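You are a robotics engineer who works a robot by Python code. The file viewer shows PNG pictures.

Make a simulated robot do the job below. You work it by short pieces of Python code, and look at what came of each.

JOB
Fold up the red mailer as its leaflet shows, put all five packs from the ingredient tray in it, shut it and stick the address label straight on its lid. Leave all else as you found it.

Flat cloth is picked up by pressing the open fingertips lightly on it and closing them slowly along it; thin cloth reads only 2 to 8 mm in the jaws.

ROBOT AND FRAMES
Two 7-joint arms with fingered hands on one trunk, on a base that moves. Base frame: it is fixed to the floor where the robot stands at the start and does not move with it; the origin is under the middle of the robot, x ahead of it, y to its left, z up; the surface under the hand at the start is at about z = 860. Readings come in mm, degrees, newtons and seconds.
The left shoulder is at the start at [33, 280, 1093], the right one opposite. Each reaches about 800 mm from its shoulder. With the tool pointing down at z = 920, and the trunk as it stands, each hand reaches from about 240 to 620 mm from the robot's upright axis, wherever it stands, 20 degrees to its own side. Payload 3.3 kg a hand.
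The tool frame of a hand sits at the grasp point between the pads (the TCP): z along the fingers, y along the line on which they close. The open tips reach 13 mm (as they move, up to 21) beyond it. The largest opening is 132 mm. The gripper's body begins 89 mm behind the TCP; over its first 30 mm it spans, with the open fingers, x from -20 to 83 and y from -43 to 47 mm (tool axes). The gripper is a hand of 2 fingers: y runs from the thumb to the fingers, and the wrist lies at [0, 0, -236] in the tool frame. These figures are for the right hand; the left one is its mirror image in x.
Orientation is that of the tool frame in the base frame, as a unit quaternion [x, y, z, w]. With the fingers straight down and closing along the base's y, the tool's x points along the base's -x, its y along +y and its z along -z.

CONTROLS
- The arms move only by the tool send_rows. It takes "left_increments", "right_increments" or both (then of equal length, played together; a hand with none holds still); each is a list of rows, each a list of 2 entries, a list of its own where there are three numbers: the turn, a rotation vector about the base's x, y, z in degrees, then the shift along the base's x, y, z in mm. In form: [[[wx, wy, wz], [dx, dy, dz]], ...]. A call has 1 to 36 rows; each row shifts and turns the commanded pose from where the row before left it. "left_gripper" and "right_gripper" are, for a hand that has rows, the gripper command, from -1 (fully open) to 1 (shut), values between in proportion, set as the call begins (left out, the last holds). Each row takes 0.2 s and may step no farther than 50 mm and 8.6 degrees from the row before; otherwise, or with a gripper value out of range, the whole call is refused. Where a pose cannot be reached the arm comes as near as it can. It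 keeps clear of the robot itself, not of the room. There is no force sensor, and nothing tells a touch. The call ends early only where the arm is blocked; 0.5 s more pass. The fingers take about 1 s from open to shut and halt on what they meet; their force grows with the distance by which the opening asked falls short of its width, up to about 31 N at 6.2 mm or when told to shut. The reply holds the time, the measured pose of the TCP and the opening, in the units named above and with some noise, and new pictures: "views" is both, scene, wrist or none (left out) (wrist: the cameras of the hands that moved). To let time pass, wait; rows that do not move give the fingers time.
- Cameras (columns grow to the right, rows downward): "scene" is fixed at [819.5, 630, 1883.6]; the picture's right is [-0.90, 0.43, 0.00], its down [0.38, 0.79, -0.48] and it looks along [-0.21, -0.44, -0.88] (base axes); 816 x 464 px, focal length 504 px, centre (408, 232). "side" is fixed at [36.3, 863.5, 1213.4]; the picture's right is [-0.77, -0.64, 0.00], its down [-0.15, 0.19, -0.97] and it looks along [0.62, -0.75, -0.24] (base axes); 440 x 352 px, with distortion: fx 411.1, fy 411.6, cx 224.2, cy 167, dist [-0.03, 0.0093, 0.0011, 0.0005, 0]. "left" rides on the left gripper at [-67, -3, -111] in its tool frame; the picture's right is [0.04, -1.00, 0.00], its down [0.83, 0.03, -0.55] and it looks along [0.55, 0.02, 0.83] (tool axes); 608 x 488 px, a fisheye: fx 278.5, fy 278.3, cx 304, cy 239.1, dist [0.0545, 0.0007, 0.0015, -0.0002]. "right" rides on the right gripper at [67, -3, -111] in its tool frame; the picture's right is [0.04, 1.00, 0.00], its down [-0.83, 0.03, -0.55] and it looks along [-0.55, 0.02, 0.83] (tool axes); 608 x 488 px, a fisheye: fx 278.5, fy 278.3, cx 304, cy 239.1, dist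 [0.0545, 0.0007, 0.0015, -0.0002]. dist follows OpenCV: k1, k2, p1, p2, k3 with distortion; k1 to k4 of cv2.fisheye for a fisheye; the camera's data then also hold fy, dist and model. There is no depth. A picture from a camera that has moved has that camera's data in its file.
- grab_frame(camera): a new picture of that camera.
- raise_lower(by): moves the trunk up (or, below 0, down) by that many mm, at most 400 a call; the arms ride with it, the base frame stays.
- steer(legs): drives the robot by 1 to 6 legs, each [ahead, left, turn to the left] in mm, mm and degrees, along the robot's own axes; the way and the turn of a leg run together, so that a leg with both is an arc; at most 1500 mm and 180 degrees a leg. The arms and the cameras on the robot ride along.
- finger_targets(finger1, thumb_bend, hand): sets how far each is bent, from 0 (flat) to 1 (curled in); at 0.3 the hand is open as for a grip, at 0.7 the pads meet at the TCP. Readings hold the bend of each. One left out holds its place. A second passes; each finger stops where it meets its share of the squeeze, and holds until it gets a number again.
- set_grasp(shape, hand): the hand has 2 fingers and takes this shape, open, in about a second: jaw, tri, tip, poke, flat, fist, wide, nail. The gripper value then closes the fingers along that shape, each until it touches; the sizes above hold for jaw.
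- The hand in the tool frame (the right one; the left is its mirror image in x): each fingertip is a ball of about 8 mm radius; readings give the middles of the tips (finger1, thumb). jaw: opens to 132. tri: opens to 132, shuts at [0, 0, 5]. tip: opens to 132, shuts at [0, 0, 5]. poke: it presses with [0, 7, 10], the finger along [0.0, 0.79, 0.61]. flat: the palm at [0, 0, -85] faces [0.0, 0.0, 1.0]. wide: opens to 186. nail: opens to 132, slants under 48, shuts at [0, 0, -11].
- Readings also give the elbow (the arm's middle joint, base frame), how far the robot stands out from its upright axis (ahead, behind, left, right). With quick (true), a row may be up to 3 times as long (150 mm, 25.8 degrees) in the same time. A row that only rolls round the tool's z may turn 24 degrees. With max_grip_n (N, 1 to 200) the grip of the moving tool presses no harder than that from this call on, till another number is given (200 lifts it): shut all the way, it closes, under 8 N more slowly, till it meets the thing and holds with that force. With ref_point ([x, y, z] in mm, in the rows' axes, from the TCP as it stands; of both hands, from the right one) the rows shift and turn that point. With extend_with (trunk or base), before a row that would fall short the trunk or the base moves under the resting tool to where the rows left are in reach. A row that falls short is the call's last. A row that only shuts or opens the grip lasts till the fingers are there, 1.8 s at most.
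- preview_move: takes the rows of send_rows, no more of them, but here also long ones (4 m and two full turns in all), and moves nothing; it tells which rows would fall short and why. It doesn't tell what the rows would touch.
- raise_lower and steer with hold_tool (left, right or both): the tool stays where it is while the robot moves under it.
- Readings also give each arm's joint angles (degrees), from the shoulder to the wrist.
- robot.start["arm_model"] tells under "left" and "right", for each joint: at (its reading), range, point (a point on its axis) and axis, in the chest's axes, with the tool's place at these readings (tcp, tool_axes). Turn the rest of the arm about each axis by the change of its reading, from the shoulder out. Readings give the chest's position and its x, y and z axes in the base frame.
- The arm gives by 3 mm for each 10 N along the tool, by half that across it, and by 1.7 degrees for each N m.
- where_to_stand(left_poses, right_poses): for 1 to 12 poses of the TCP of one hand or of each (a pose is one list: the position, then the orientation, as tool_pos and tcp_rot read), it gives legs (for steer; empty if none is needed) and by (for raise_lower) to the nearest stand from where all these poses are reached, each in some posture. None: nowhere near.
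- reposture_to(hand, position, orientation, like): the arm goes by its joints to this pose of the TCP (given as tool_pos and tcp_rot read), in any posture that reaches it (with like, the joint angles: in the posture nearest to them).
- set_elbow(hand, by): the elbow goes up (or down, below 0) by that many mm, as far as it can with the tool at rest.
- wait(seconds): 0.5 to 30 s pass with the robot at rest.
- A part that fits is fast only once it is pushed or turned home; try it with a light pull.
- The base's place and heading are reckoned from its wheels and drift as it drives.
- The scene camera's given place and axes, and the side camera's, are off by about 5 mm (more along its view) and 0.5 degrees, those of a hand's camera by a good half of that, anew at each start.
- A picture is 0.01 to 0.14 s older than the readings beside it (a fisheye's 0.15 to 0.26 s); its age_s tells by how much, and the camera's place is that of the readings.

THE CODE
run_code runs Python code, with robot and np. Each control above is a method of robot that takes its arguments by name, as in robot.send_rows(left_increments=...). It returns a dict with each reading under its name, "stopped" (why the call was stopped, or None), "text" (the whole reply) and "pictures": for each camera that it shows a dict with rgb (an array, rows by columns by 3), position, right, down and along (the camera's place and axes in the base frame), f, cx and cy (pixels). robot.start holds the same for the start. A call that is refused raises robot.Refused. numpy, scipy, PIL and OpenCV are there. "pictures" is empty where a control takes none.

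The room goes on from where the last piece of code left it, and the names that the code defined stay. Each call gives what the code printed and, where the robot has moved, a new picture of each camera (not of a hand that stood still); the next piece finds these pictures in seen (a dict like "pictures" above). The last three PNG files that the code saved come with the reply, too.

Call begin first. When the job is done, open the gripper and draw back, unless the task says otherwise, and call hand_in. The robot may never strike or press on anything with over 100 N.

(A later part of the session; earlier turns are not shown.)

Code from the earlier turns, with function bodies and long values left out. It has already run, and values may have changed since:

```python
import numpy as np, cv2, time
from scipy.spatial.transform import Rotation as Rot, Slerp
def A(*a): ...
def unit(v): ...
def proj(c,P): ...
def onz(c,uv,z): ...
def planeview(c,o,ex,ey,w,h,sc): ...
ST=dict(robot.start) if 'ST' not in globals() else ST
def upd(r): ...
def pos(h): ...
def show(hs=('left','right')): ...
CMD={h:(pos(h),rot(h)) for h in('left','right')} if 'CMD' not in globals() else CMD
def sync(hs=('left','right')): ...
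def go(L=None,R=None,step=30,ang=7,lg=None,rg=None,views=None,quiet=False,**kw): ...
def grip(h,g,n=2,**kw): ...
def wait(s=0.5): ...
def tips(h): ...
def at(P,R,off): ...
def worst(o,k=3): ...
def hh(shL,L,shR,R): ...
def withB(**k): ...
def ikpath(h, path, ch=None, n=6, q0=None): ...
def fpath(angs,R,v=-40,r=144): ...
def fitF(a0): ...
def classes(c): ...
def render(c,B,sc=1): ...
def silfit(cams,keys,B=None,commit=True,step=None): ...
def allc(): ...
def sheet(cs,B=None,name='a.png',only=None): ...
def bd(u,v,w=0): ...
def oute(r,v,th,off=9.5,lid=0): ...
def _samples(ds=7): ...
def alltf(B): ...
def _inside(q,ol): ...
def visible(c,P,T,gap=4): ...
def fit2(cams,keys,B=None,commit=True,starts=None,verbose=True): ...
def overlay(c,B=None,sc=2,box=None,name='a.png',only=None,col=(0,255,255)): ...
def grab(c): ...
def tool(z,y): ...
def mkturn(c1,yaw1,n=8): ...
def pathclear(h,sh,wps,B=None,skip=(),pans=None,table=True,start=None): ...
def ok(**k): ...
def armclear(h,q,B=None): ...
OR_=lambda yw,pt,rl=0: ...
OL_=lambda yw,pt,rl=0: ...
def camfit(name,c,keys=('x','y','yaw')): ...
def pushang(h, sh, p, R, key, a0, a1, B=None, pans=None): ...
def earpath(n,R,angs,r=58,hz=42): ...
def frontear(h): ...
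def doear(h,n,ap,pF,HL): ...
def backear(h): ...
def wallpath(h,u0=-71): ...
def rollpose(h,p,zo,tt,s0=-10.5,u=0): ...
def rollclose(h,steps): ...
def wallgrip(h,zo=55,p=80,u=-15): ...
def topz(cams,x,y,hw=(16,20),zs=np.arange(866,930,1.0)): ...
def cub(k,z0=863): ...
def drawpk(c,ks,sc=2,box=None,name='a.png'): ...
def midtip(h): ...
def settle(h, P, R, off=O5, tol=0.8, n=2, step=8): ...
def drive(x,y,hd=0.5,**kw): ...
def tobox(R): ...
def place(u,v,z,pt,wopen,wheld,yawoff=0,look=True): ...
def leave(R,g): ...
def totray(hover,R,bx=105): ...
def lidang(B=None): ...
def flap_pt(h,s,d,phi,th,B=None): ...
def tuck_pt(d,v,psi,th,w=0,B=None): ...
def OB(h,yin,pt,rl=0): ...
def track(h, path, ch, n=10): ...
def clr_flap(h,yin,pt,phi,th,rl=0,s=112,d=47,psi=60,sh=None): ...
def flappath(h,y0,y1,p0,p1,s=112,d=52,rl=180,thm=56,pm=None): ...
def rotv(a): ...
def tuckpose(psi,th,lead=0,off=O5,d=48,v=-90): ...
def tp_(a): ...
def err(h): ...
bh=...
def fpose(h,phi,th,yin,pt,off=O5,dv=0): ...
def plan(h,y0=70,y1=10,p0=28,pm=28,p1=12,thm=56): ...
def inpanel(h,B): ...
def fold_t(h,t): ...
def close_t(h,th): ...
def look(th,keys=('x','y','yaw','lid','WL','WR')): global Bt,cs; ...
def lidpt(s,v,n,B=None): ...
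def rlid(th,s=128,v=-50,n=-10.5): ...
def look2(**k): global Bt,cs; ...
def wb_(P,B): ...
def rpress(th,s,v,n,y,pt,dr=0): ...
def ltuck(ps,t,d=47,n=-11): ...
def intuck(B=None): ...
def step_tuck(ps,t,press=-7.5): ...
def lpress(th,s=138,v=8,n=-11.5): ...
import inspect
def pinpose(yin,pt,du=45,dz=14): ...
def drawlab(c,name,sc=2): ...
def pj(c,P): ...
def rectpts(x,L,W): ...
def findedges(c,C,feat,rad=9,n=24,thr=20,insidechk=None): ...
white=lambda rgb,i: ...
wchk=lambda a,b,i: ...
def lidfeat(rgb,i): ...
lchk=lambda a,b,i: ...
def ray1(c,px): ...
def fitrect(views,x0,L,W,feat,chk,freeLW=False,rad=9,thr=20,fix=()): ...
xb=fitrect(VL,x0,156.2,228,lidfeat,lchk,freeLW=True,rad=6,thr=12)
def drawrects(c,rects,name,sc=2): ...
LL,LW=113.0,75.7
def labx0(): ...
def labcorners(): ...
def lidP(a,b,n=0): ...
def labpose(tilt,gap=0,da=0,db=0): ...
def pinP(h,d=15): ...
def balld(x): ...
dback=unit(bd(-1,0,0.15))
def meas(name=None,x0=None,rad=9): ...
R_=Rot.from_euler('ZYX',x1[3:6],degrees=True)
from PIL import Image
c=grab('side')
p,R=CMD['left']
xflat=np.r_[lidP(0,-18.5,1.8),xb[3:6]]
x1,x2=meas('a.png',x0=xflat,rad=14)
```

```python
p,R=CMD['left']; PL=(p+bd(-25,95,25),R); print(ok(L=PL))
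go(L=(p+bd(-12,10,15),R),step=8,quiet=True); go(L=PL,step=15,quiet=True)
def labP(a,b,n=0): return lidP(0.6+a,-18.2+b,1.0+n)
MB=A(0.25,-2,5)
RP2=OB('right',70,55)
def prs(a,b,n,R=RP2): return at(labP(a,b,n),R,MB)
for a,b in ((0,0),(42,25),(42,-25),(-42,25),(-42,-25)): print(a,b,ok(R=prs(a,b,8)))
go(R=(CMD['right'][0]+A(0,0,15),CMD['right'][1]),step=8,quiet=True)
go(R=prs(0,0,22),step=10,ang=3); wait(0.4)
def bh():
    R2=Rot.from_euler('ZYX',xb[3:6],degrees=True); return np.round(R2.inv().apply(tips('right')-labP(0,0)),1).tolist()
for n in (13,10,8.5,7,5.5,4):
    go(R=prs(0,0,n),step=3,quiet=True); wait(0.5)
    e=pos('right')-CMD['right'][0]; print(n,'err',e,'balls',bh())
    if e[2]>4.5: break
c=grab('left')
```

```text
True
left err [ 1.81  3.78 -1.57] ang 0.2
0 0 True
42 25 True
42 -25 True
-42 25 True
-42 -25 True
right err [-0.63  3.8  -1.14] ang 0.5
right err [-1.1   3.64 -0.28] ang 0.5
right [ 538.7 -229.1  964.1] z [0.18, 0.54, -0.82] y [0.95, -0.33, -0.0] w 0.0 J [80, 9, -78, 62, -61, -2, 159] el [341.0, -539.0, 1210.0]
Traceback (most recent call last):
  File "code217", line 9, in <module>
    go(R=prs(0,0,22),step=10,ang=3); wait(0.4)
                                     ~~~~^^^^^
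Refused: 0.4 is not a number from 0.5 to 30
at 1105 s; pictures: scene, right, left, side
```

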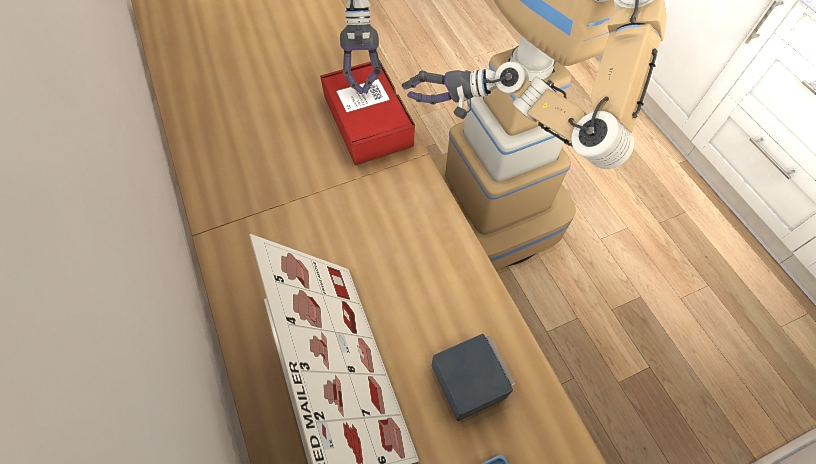

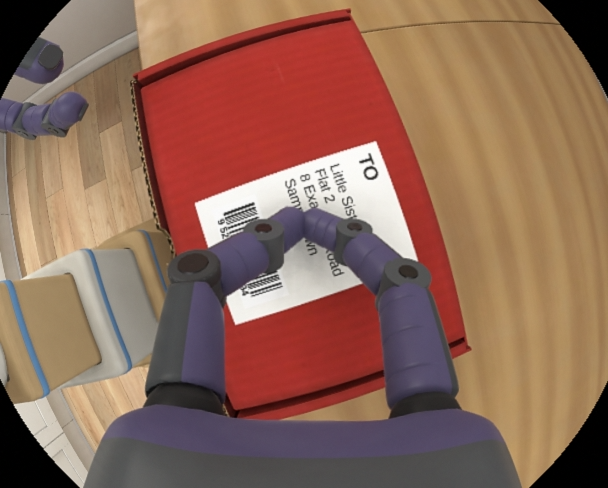

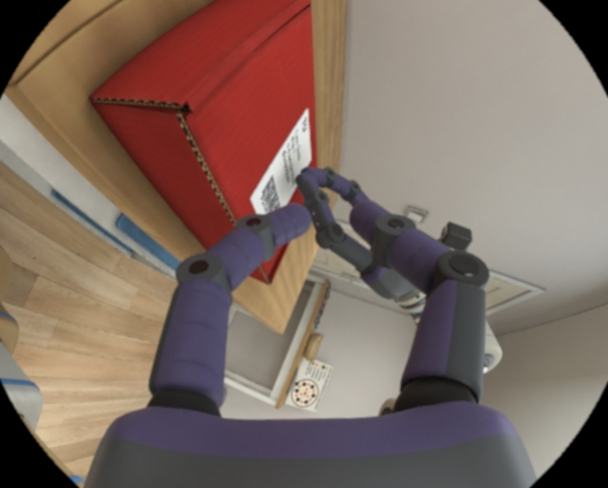

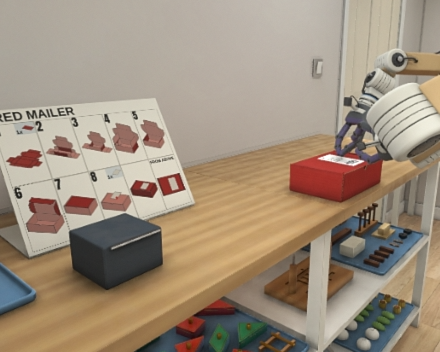

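```python
def bh():
    R2=Rot.from_euler('ZYX',xb[3:6],degrees=True); return np.round(R2.inv().apply(tips('right')-labP(0,0)),1).tolist()
for n in (13,10,8.5,7,5.5,4):
    go(R=prs(0,0,n),step=3,quiet=True); wait(0.5)
    e=pos('right')-CMD['right'][0]; print(n,'err',e,'balls',bh())
    if e[2]>4.5: break
wait(1.0); err('right')
x1,x2=meas('a.png',x0=x1[:6])
```

```text
right err [-0.85  3.86 -0.98] ang 0.5
13 err [-0.85  3.86 -0.88] balls [[4.5, 2.1, 11.5], [-6.1, 5.6, 12.8]]
10 err [-0.23  2.47  0.52] balls [[5.1, 0.7, 9.9], [-6.4, 4.9, 10.4]]
8.5 err [-0.37  2.47  1.72] balls [[5.0, 0.7, 9.6], [-5.1, 3.1, 10.2]]
7 err [-0.31  2.48  3.12] balls [[5.1, 0.7, 9.5], [-5.0, 3.1, 10.1]]
right err [-0.55  2.48  4.61] ang 0.2
5.5 err [-0.65  2.48  4.61] balls [[4.8, 0.7, 9.5], [-5.3, 3.1, 10.1]]
right err [-0.65  2.48  4.61] rot [-0.1   0.02  0.14] tips [[0.1, 3.6, 5.5], [-0.7, -6.7, 4.5]] bend [0.72, 0.7]
n [24, 16, 12, 24] rms 0.16 med 0.12
n [24, 1, 10, 17] rms 0.37 med 0.19
label [ 538.65 -228.56  937.69    1.99   -1.63    0.65] lid [ 537.43 -210.68    0.68]
 corners on lid [[56.6, 21.2, 0.9], [58.4, -54.4, -0.3], [-54.6, -57.0, -0.4], [-56.3, 18.6, 0.7]]
at 1112 s; pictures: scene, right, side, a.png
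```

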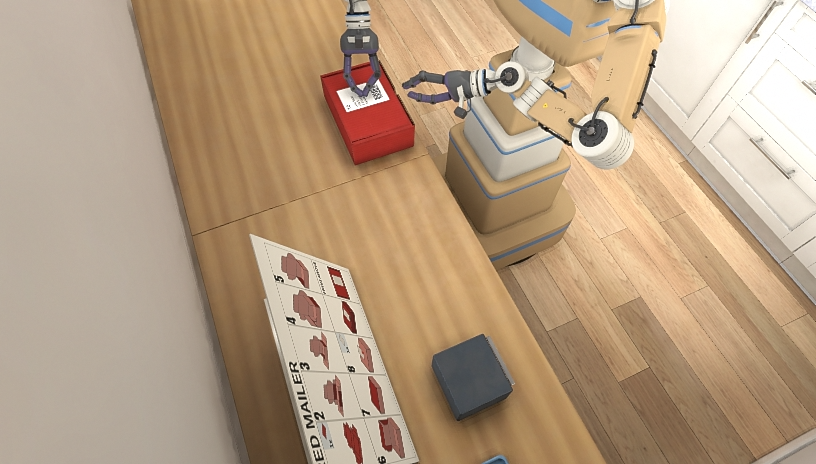

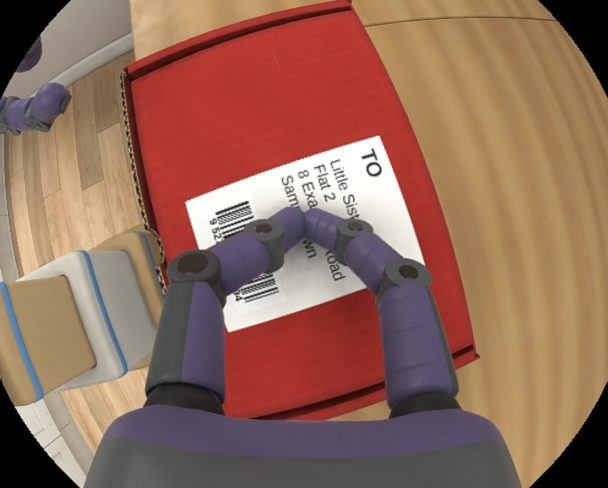

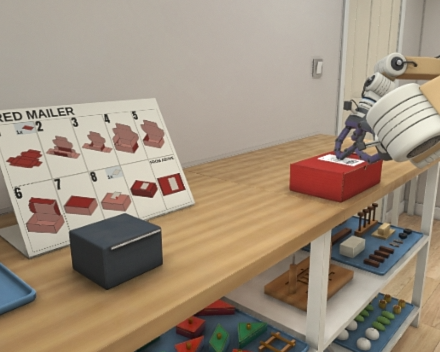

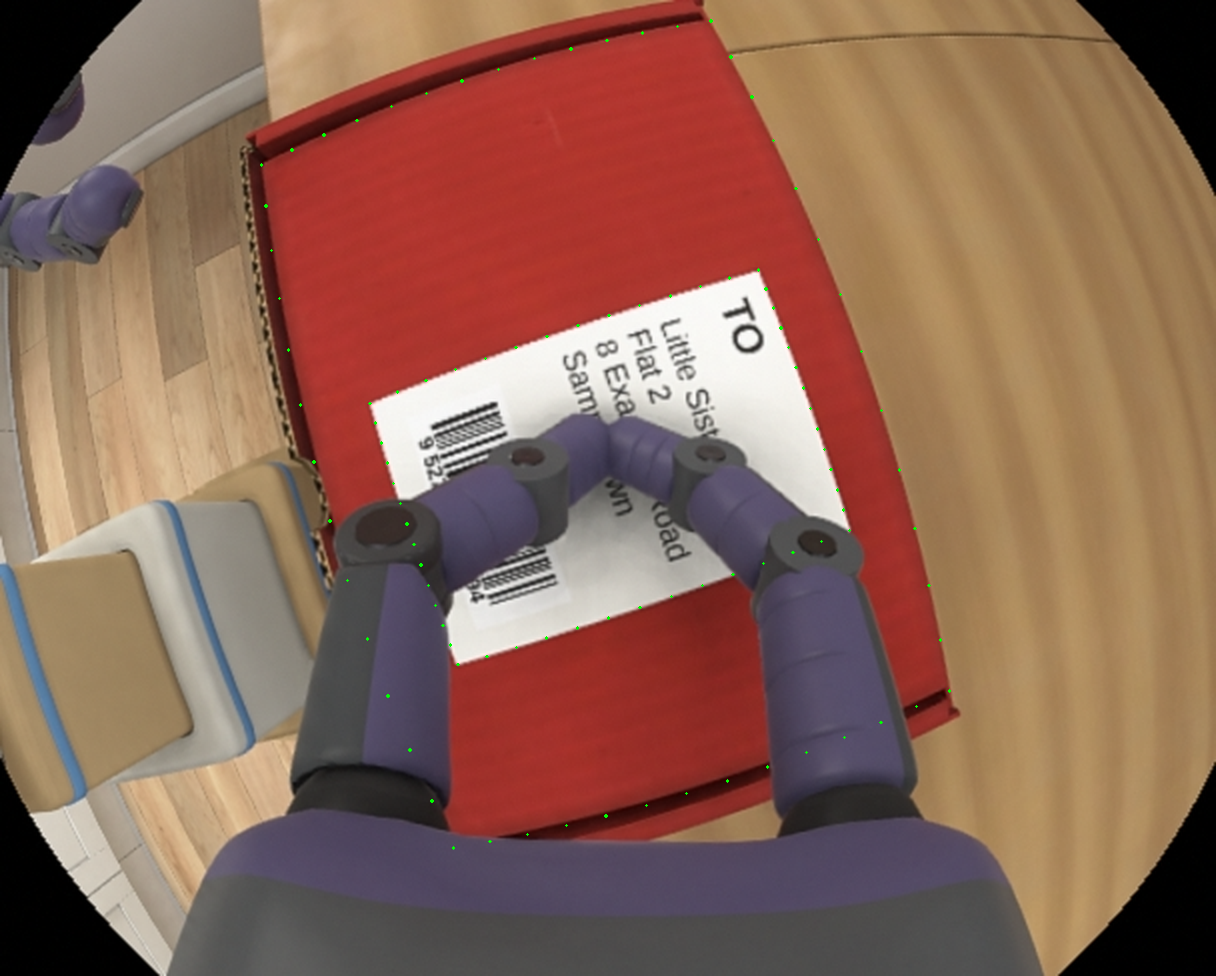

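```python
RP3=OB('right',78,52)
go(R=prs(0,0,20),step=5,quiet=True)
for a,b in ((44,0),(44,26),(44,-26),(22,0),(0,-26),(0,26),(-22,0),(-44,26),(-44,-26),(-44,0)):
    b2=b-2.5  # the arm sits about 2.5 mm to the left of its command
    if not ok(R=prs(a,b2,5.5,RP3)): print('skip',a,b); continue
    go(R=prs(a,b2,20,RP3),step=20,ang=4,quiet=True)
    go(R=prs(a,b2,12,RP3),step=8,quiet=True)
    go(R=prs(a,b2,5.5,RP3),step=3,quiet=True); wait(1.0)
    e=pos('right')-CMD['right'][0]; print((a,b),'err',e,'balls',bh(),np.round(ST['right_joint angles']))
    go(R=prs(a,b2,20,RP3),step=6,quiet=True)
x1,x2=meas('a.png',x0=x1[:6])
```

```text
right err [1.88 3.9  0.08] ang 0.4
right err [0.38 2.74 4.37] ang 0.3
(44, 0) err [0.38 2.64 4.37] balls [[50.0, -0.9, 9.2], [39.7, 0.0, 9.8]] [  86.   -9. -104.   17.  -51.   38.  143.]
right err [-0.42  3.34  4.05] ang 0.5
(44, 26) err [-0.32  3.34  4.05] balls [[49.4, 25.9, 8.9], [39.0, 26.8, 9.5]] [  86.  -12. -115.   16.  -41.   43.  156.]
right err [0.38 3.74 3.79] ang 0.3
(44, -26) err [0.38 3.74 3.69] balls [[50.0, -25.7, 8.6], [39.7, -24.9, 9.1]] [  87.    2. -103.   34.  -47.   32.  149.]
right err [0.17 1.98 3.87] ang 0.3
(22, 0) err [0.17 1.98 3.87] balls [[27.2, -1.3, 9.2], [17.5, -0.6, 9.3]] [ 86.   4. -96.  44. -49.  22. 151.]
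right err [1.86 0.52 4.1 ] ang 0.4
(0, -26) err [1.96 0.52 4.  ] balls [[7.5, -29.2, 8.9], [-2.8, -28.1, 9.4]] [ 84.  14. -91.  61. -51.  14. 152.]
right err [-0.14  0.93  5.15] ang 0.3
(0, 26) err [-0.04  0.93  5.15] balls [[5.2, 23.3, 10.1], [-4.7, 24.3, 10.6]] [ 83.   5. -90.  52. -51.  13. 153.]
(-22, 0) err [1.35 2.26 2.87] balls [[-15.6, -1.0, 7.7], [-25.4, -0.3, 8.3]] [ 83.  14. -89.  67. -51.   8. 158.]
right err [ 1.42  3.99 -2.44] ang 0.5
right err [1.94 3.71 3.55] ang 0.3
(-44, 26) err [2.04 3.71 3.55] balls [[-37.4, 25.2, 9.1], [-46.6, 27.1, 8.9]] [ 81.  12. -87.  72. -51.   3. 161.]
right err [ 1.24  3.76 -0.8 ] ang 0.4
right err [1.24 1.9  3.5 ] ang 0.3
(-44, -26) err [1.44 1.8  3.5 ] balls [[-37.8, -27.6, 8.5], [-47.3, -26.8, 8.9]] [ 80.  21. -87.  78. -52.   4. 159.]
right err [ 1.84  2.67 -3.22] ang 0.6
right err [1.54 1.81 3.98] ang 0.2
(-44, 0) err [1.54 1.81 3.98] balls [[-37.6, -1.6, 9.0], [-47.3, -0.7, 10.6]] [ 82.  17. -89.  76. -50.   4. 161.]
n [24, 15, 11, 24] rms 0.11 med 0.02
n [24, 0, 1, 17] rms 0.4 med 0.06
label [ 537.71 -230.34  941.59    1.87   -1.96   -0.16] lid [ 539.42 -208.97    0.84]
 corners on lid [[53.9, 17.5, 4.6], [55.3, -58.2, 4.6], [-57.7, -60.2, 3.8], [-59.1, 15.5, 3.8]]
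at 1160 s; pictures: scene, right, side, a.png
```

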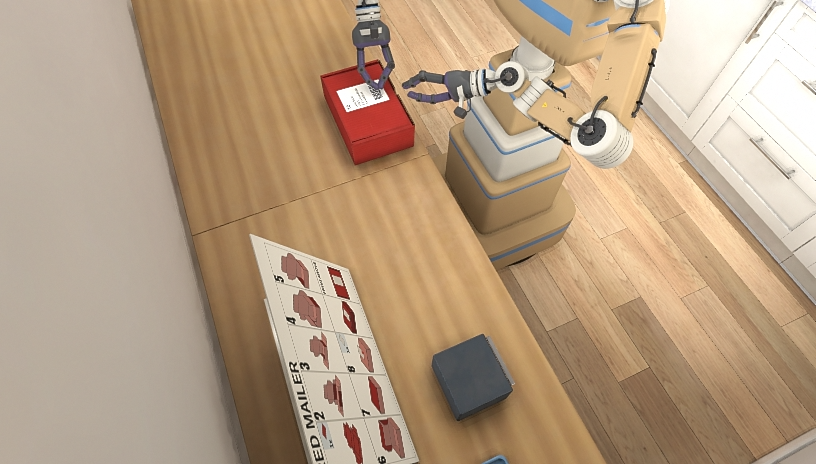

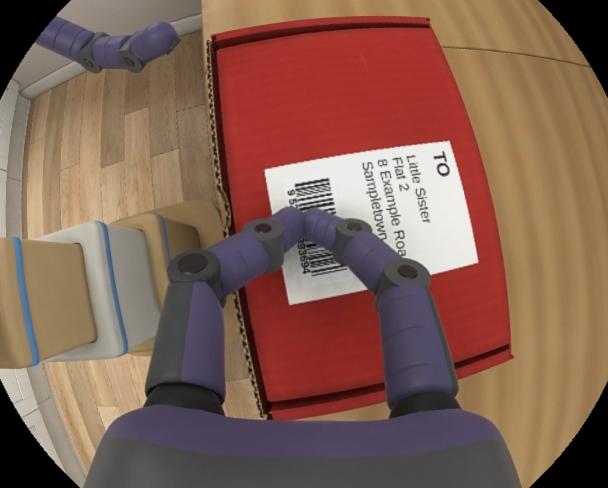

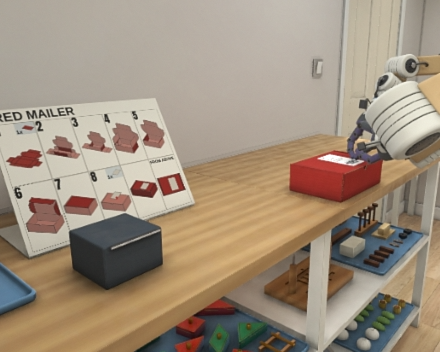

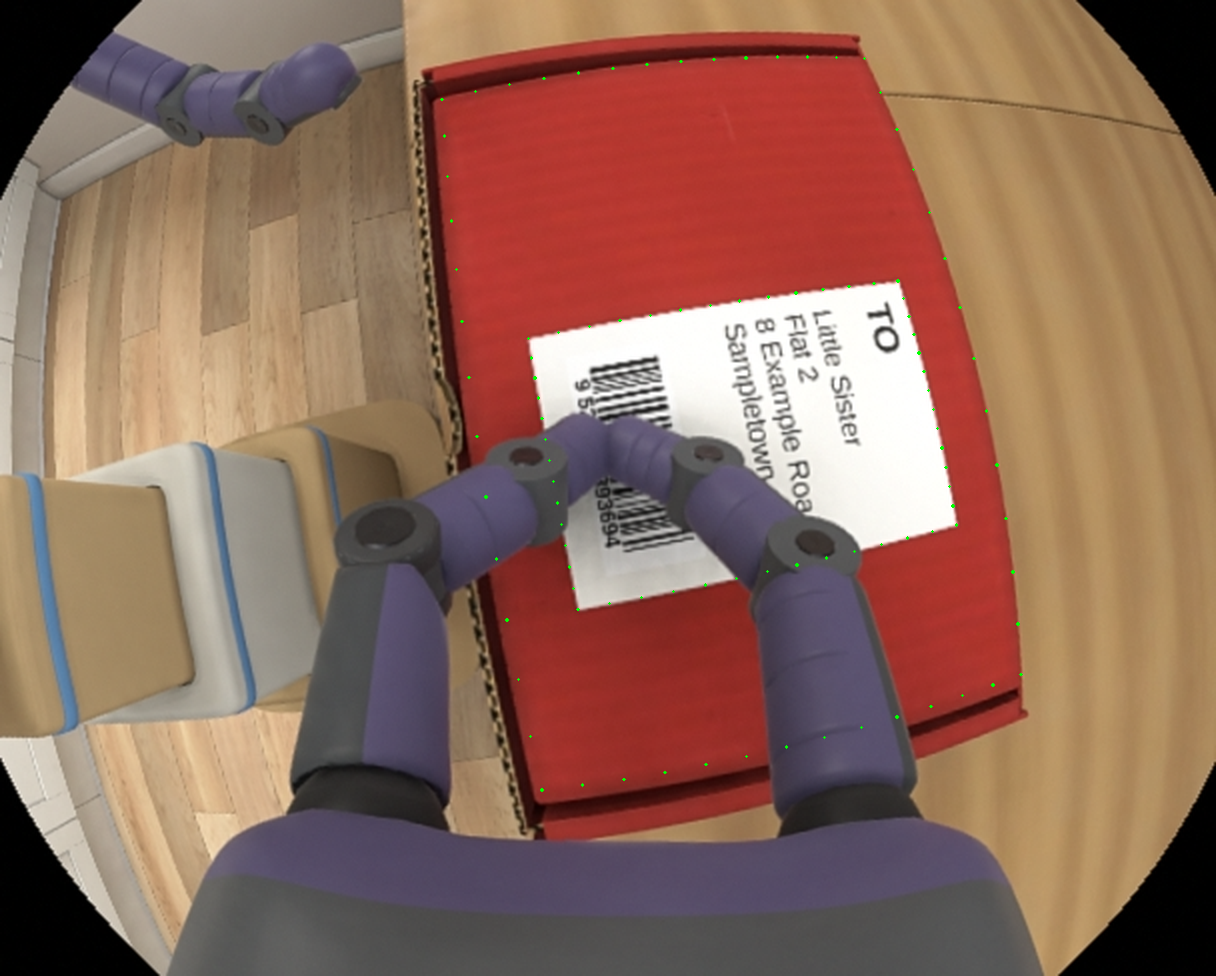

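```python
go(R=prs(0,24,20,RP3),step=10,quiet=True); wait(1.0)
xa,xa2=meas(x0=xflat)
for n in (13,11,10,9,8.3):
    go(R=prs(0,24,n,RP3),step=3,quiet=True); wait(0.5)
    e=pos('right')-CMD['right'][0]; print(n,'err',e,'balls',bh())
    if e[2]>1.2 and min(b[2] for b in bh())<10.3: break
p,R=CMD['right']
go(R=(p+lidP(7,0)-lidP(0,0),R),step=1,quiet=True); wait(0.5); print('after drag',pos('right')-CMD['right'][0],bh())
go(R=(CMD['right'][0]+A(0,0,12),R),step=4,quiet=True); wait(1.0)
xc,xc2=meas('a.png',x0=xa[:6])
```

```text
n [12, 20, 2, 15] rms 0.07 med 0.02
n [21, 1, 1, 1] rms 0.3 med 0.02
label [ 538.15 -229.72  937.71    1.84   -1.56    0.45] lid [ 536.77 -210.46    0.78]
 corners on lid [[56.9, 19.6, 0.7], [58.3, -56.1, -0.2], [-54.7, -58.2, -0.2], [-56.1, 17.5, 0.7]]
right err [ 1.98  3.21 -2.94] ang 0.4
13 err [ 2.18  3.31 -2.74] balls [[7.7, 26.3, 9.0], [-2.8, 27.3, 11.3]]
right err [ 2.42  3.01 -1.44] ang 0.3
11 err [ 2.32  3.01 -1.44] balls [[8.3, 25.0, 9.8], [-2.7, 27.0, 10.6]]
right err [ 2.99  3.01 -0.15] ang 0.3
10 err [ 2.99  3.01 -0.15] balls [[7.8, 25.4, 9.4], [-1.9, 27.0, 10.9]]
right err [2.97 3.02 0.85] ang 0.3
9 err [2.97 3.02 0.85] balls [[7.8, 25.4, 9.4], [-1.9, 27.0, 10.9]]
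right err [2.95 3.02 1.45] ang 0.3
8.3 err [2.95 3.02 1.45] balls [[7.8, 25.5, 9.3], [-2.0, 27.0, 10.8]]
after drag [0.25 2.51 1.16] [[12.1, 25.0, 9.1], [1.6, 27.4, 8.9]]
right err [ 3.35  1.91 -2.34] ang 0.4
n [8, 21, 2, 15] rms 0.1 med 0.06
n [15, 0, 7, 2] rms 0.49 med 0.21
label [ 539.33 -229.44  937.94    1.96   -1.69    0.7 ] lid [ 538.29 -211.35    0.89]
 corners on lid [[56.6, 20.8, 1.2], [58.0, -54.9, 0.0], [-55.0, -57.0, -0.2], [-56.4, 18.7, 1.0]]
at 1173 s; pictures: scene, right, side, a.png
```

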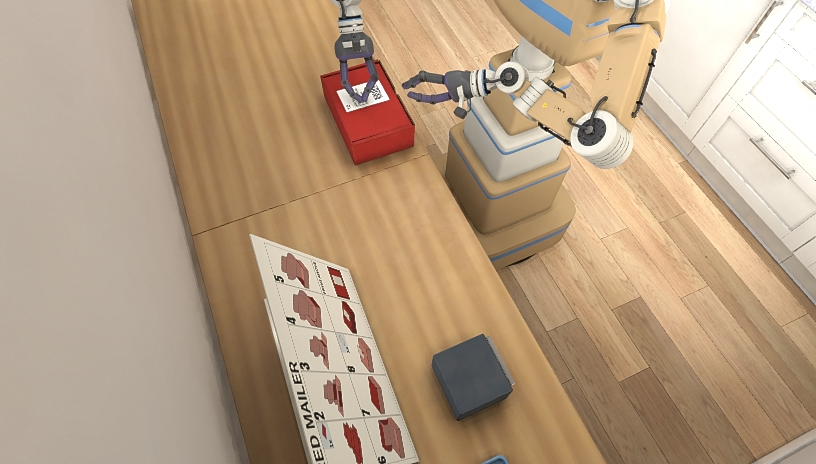

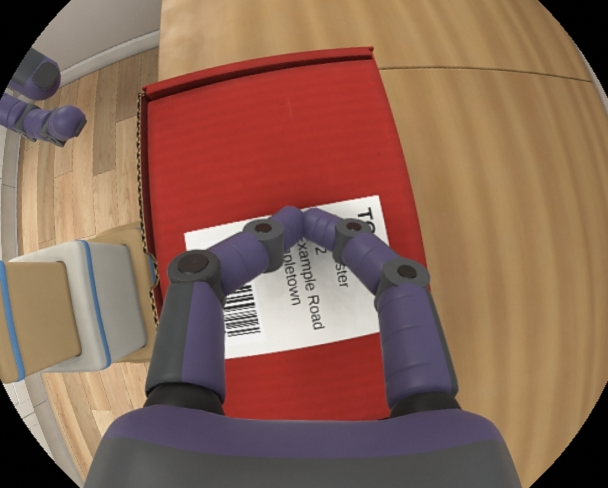

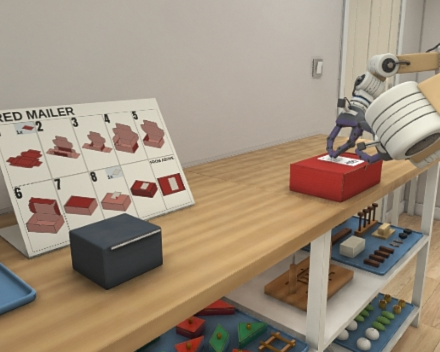

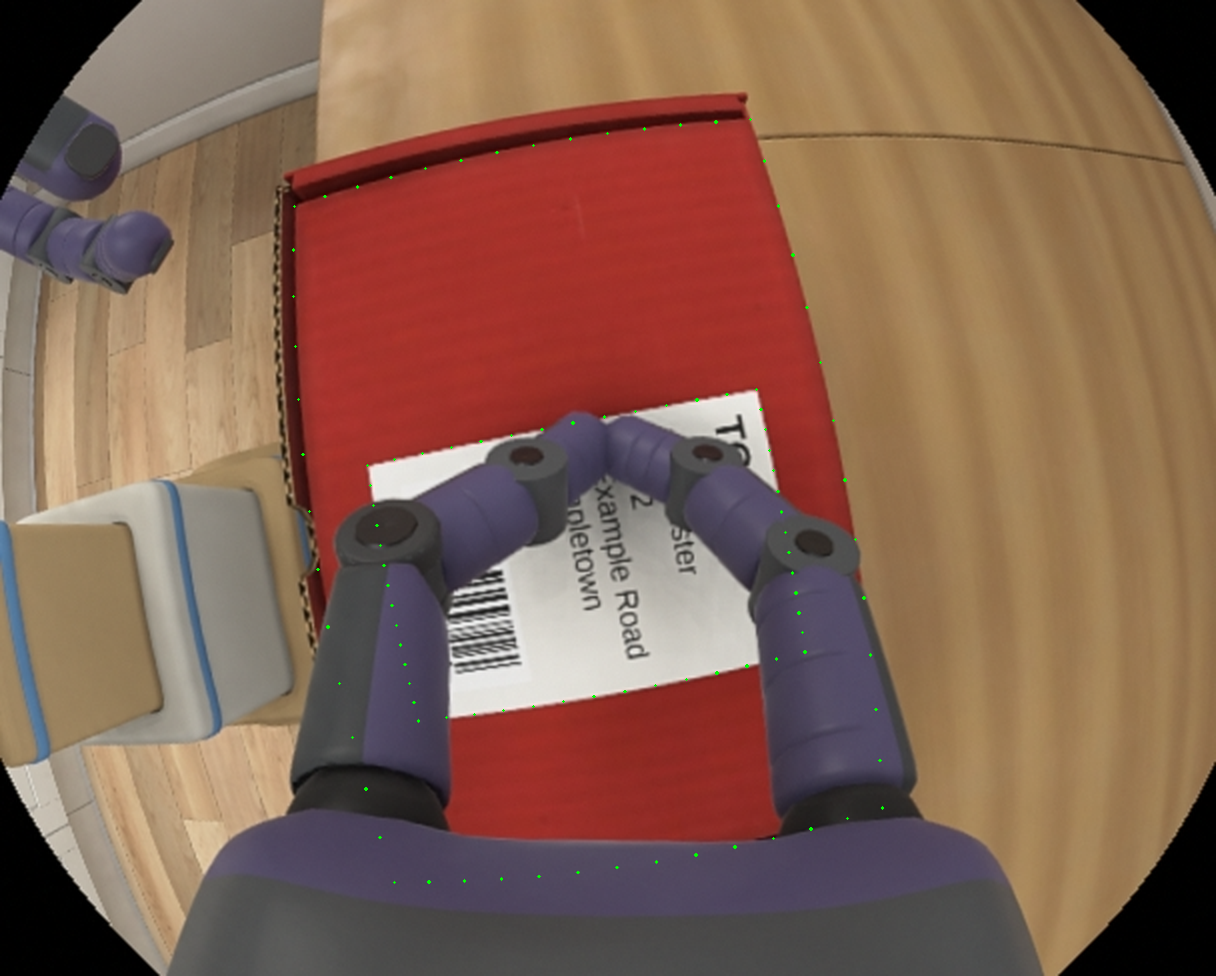

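```python
go(R=(CMD['right'][0]+A(0,-10,50),CMD['right'][1]),step=15,quiet=True)
Pv=(A(545,-275,1035),OB('right',85,52)); print(ok(R=Pv))
go(R=Pv,step=15,rg=-1,quiet=True); grip('right',-1)
p,R=CMD['left']; PL=(p+A(0,40,40),R); print(ok(L=PL)); go(L=PL,step=15,quiet=True); grip('left',-1)
wait(1.0)
x1,x2=meas(x0=xflat); show()
c=grab('right')
R2=Rot.from_euler('ZYX',x2[3:6],degrees=True)
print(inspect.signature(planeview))
# top view of the lid: robot side at the bottom
w,h,sc=300,230,3.5
U,Vv=np.meshgrid((np.arange(int(w*sc))/sc-w/2),(np.arange(int(h*sc))/sc-h/2))
Pw=x2[:3]+R2.apply(np.stack([-Vv.ravel(),-U.ravel(),0*U.ravel()],1))
uv=np.array(proj(c,Pw)).reshape(-1,2) if np.array(proj(c,Pw[:3])).shape==(3,2) else None
import cv2
im=cv2.remap(c['rgb'],uv[:,0].reshape(U.shape).astype(np.float32),uv[:,1].reshape(U.shape).astype(np.float32),cv2.INTER_CUBIC)
Image.fromarray(im).save('a.png')
```

```text
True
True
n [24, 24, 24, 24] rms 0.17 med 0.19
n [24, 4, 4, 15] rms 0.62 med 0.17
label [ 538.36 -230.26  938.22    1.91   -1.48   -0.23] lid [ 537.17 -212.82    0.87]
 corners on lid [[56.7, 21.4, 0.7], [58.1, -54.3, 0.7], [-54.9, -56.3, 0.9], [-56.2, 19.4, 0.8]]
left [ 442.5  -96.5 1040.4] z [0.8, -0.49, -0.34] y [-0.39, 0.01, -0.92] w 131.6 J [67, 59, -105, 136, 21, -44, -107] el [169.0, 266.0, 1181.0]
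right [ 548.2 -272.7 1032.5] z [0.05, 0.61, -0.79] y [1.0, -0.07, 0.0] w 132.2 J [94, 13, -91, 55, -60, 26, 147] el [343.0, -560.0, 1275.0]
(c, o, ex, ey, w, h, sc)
at 1180 s; pictures: scene, right, left, side, a.png
```

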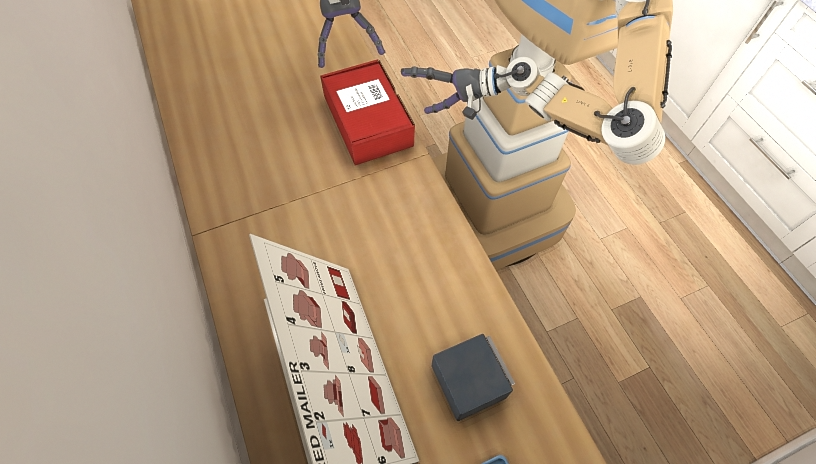

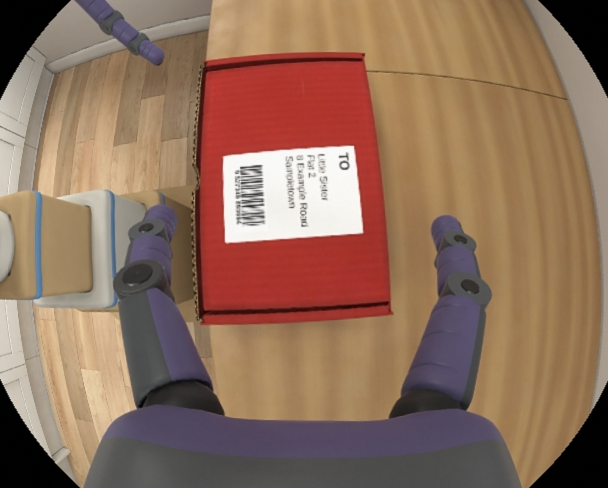

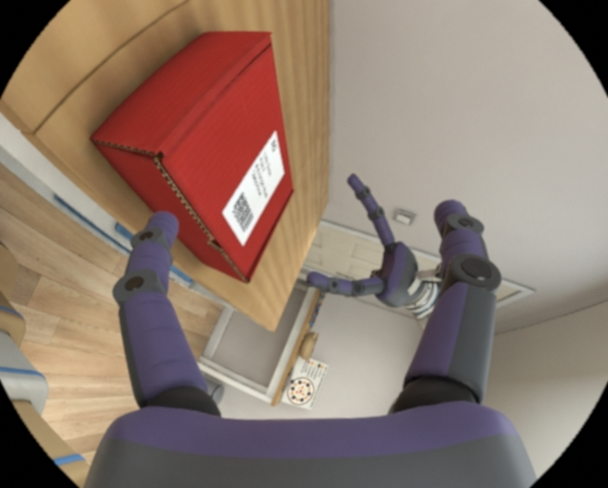

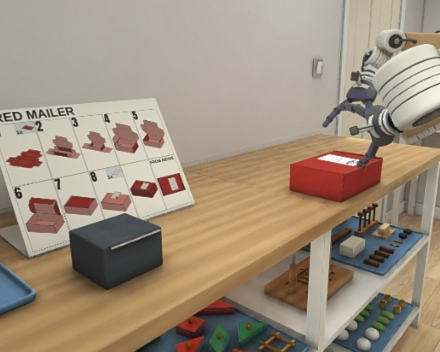

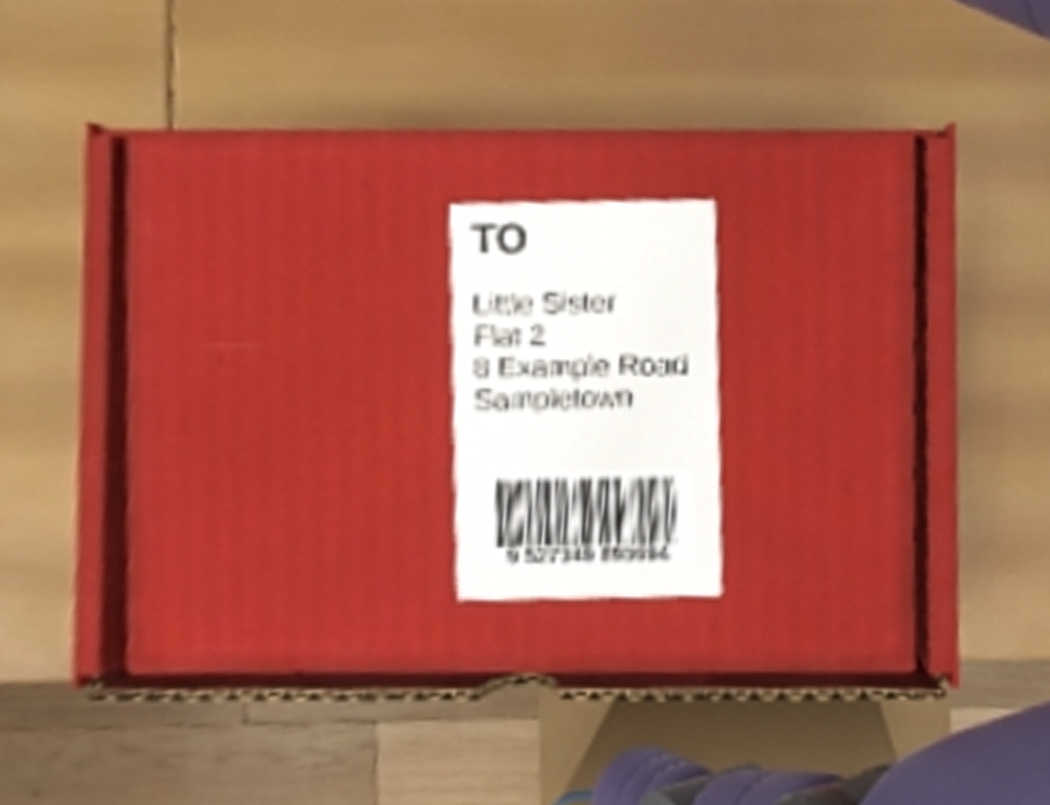

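```python
sc_=grab('scene'); print('cabinet foot',onz(sc_,A(690,200),0),onz(sc_,A(790,320),0), ST['stands out'])
Pv=(A(520,-400,1070),OB('right',75,30)); PL=(CMD['left'][0]+A(10,70,50),CMD['left'][1]); print(ok(R=Pv,L=PL))
go(R=Pv,L=PL,step=20,ang=5,quiet=True); wait(1.0)
xs,_=meas(x0=xflat)
wait(20)
xe,_=meas(x0=xs[:6]); print('change of label pose over 20 s',xe[:6]-xs[:6]); show()
c=grab('right'); Image.fromarray(c['rgb'][100:400,150:450]).resize((1050,1050),Image.LANCZOS).save('a.png')
```

```text
cabinet foot [[-838.06   81.17    0.  ]] [[-815.35  685.25    0.  ]] [615.0, 297.0, 580.0, 383.0]
True
n [24, 24, 24, 24] rms 0.22 med 0.24
n [24, 1, 17, 19] rms 1.05 med 0.6
label [ 538.46 -231.29  941.      2.12   -1.66    0.2 ] lid [ 537.22 -211.05    1.55]
 corners on lid [[56.9, 18.1, 3.9], [57.7, -57.6, 3.4], [-55.3, -58.7, 3.2], [-56.1, 17.0, 3.7]]
n [24, 24, 24, 24] rms 0.2 med 0.04
n [24, 1, 17, 17] rms 0.97 med 0.55
label [ 538.52 -231.3   940.95    2.17   -1.67    0.17] lid [ 537.33 -211.13    1.67]
 corners on lid [[56.9, 18.1, 3.8], [57.5, -57.6, 3.4], [-55.5, -58.5, 3.2], [-56.1, 17.1, 3.6]]
change of label pose over 20 s [ 0.07 -0.02 -0.05  0.06 -0.01 -0.03]
left [ 451.3  -26.6 1089. ] z [0.8, -0.49, -0.34] y [-0.39, 0.01, -0.92] w 131.6 J [81, 76, -101, 138, -2, -30, -88] el [109.0, 304.0, 1237.0]
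right [ 520.5 -400.2 1067.5] z [0.21, 0.84, -0.51] y [0.97, -0.24, 0.0] w 132.2 J [75, 51, -70, 89, -48, 25, 150] el [260.0, -739.0, 1214.0]
at 1203 s; pictures: scene, right, left, side, a.png
```

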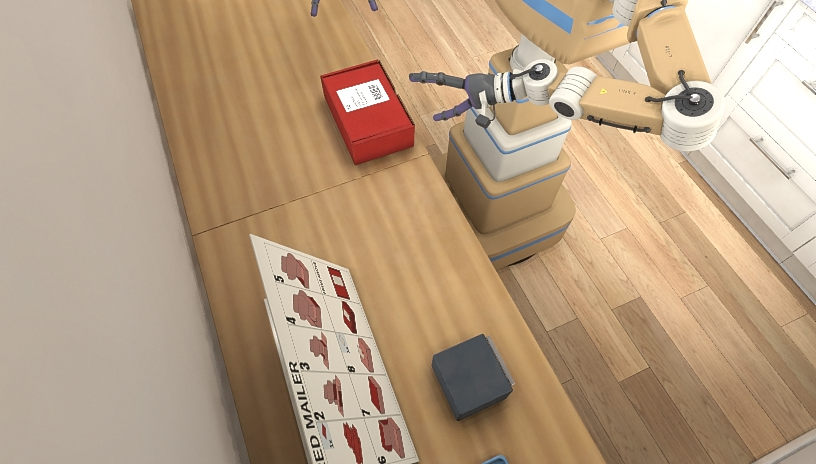

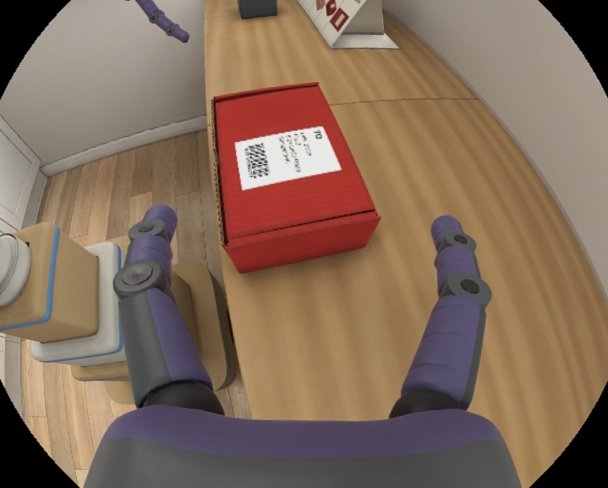

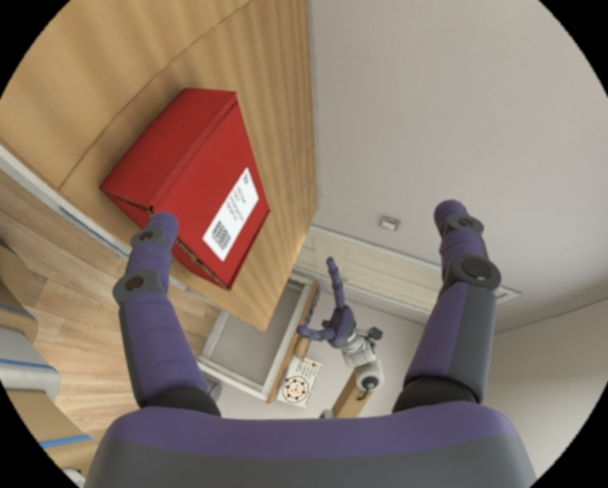

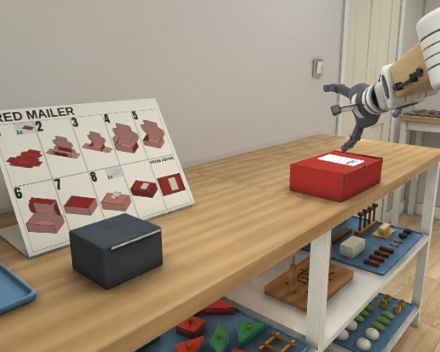

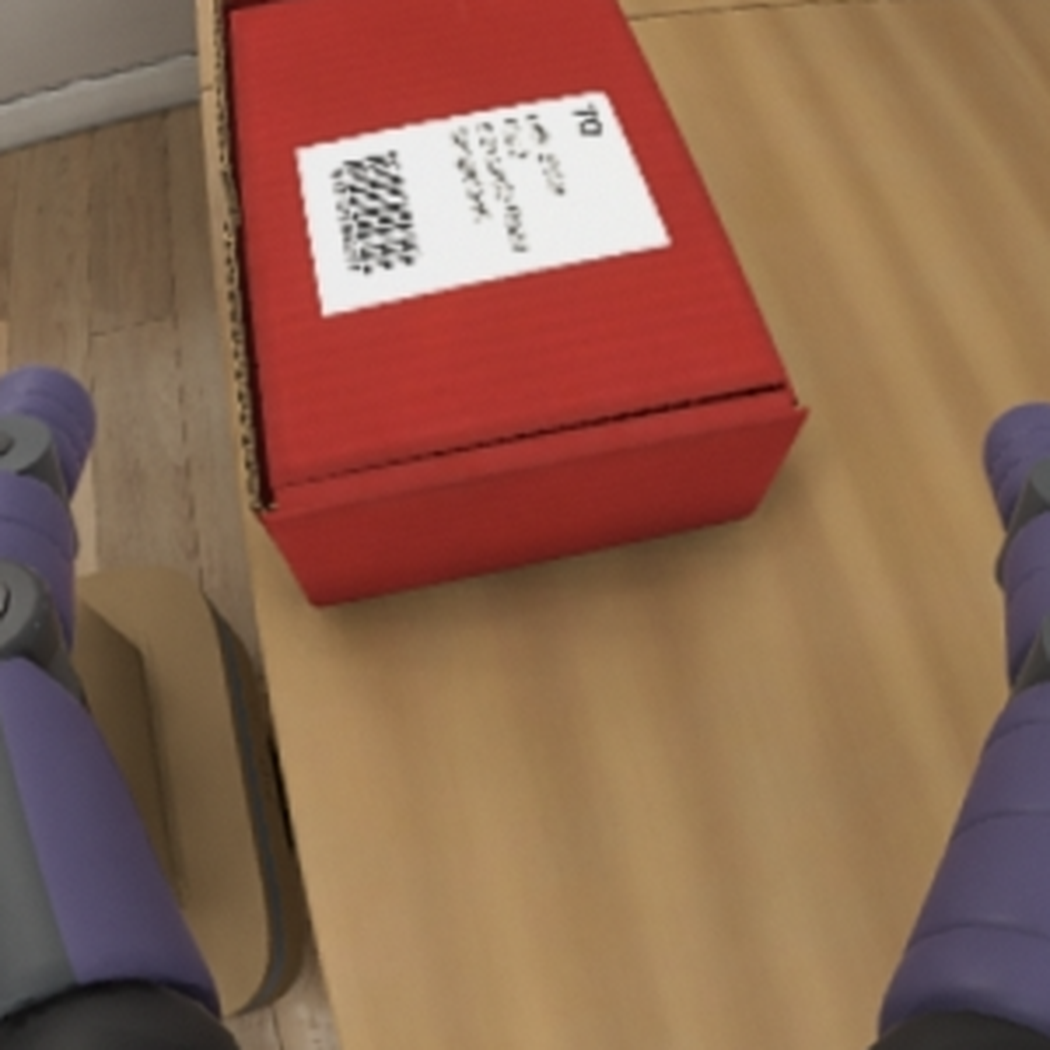

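```python
r=upd(robot.steer(legs=[[-150,0,0]])); sync(); print(r['stopped'],ST['robot x, y, heading']); wait(1.0); cs=allc(); show()
```

```text
None [-137.2, -266.8, 3.0]
left [ 298.7  -34.2 1089.2] z [0.81, -0.48, -0.34] y [-0.39, 0.02, -0.92] w 131.6 J [81, 76, -101, 138, -2, -30, -88] el [-46.0, 295.0, 1238.0]
right [ 369.5 -407.9 1067.5] z [0.2, 0.84, -0.51] y [0.97, -0.24, -0.0] w 132.2 J [75, 51, -70, 89, -48, 25, 150] el [108.0, -748.0, 1212.0]
at 1206 s; pictures: scene, right, left, side
```

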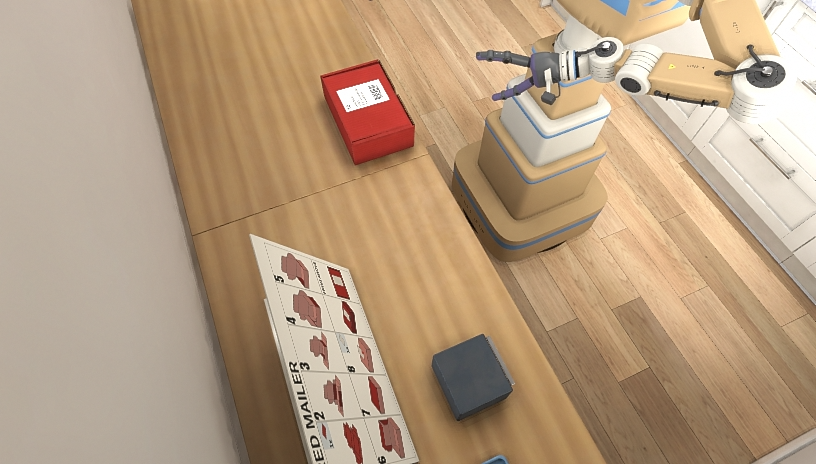

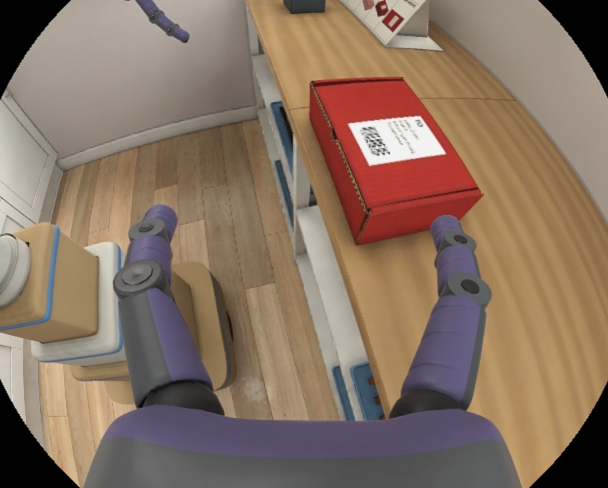

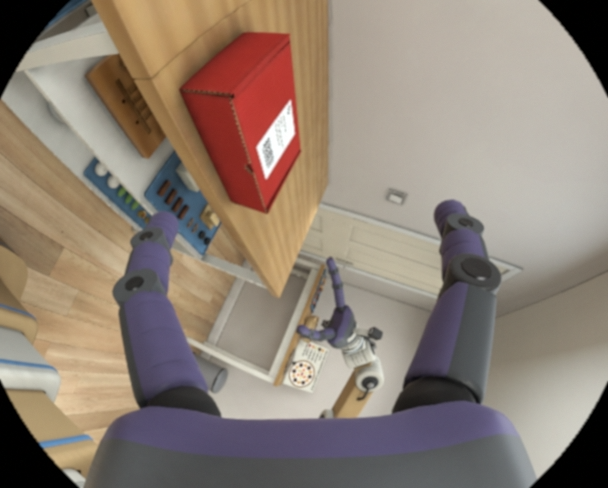

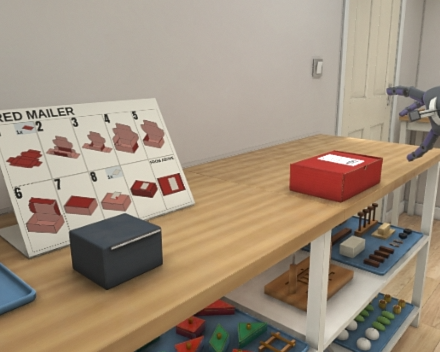

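Request:
hand_in()

```text
Handed in.
```

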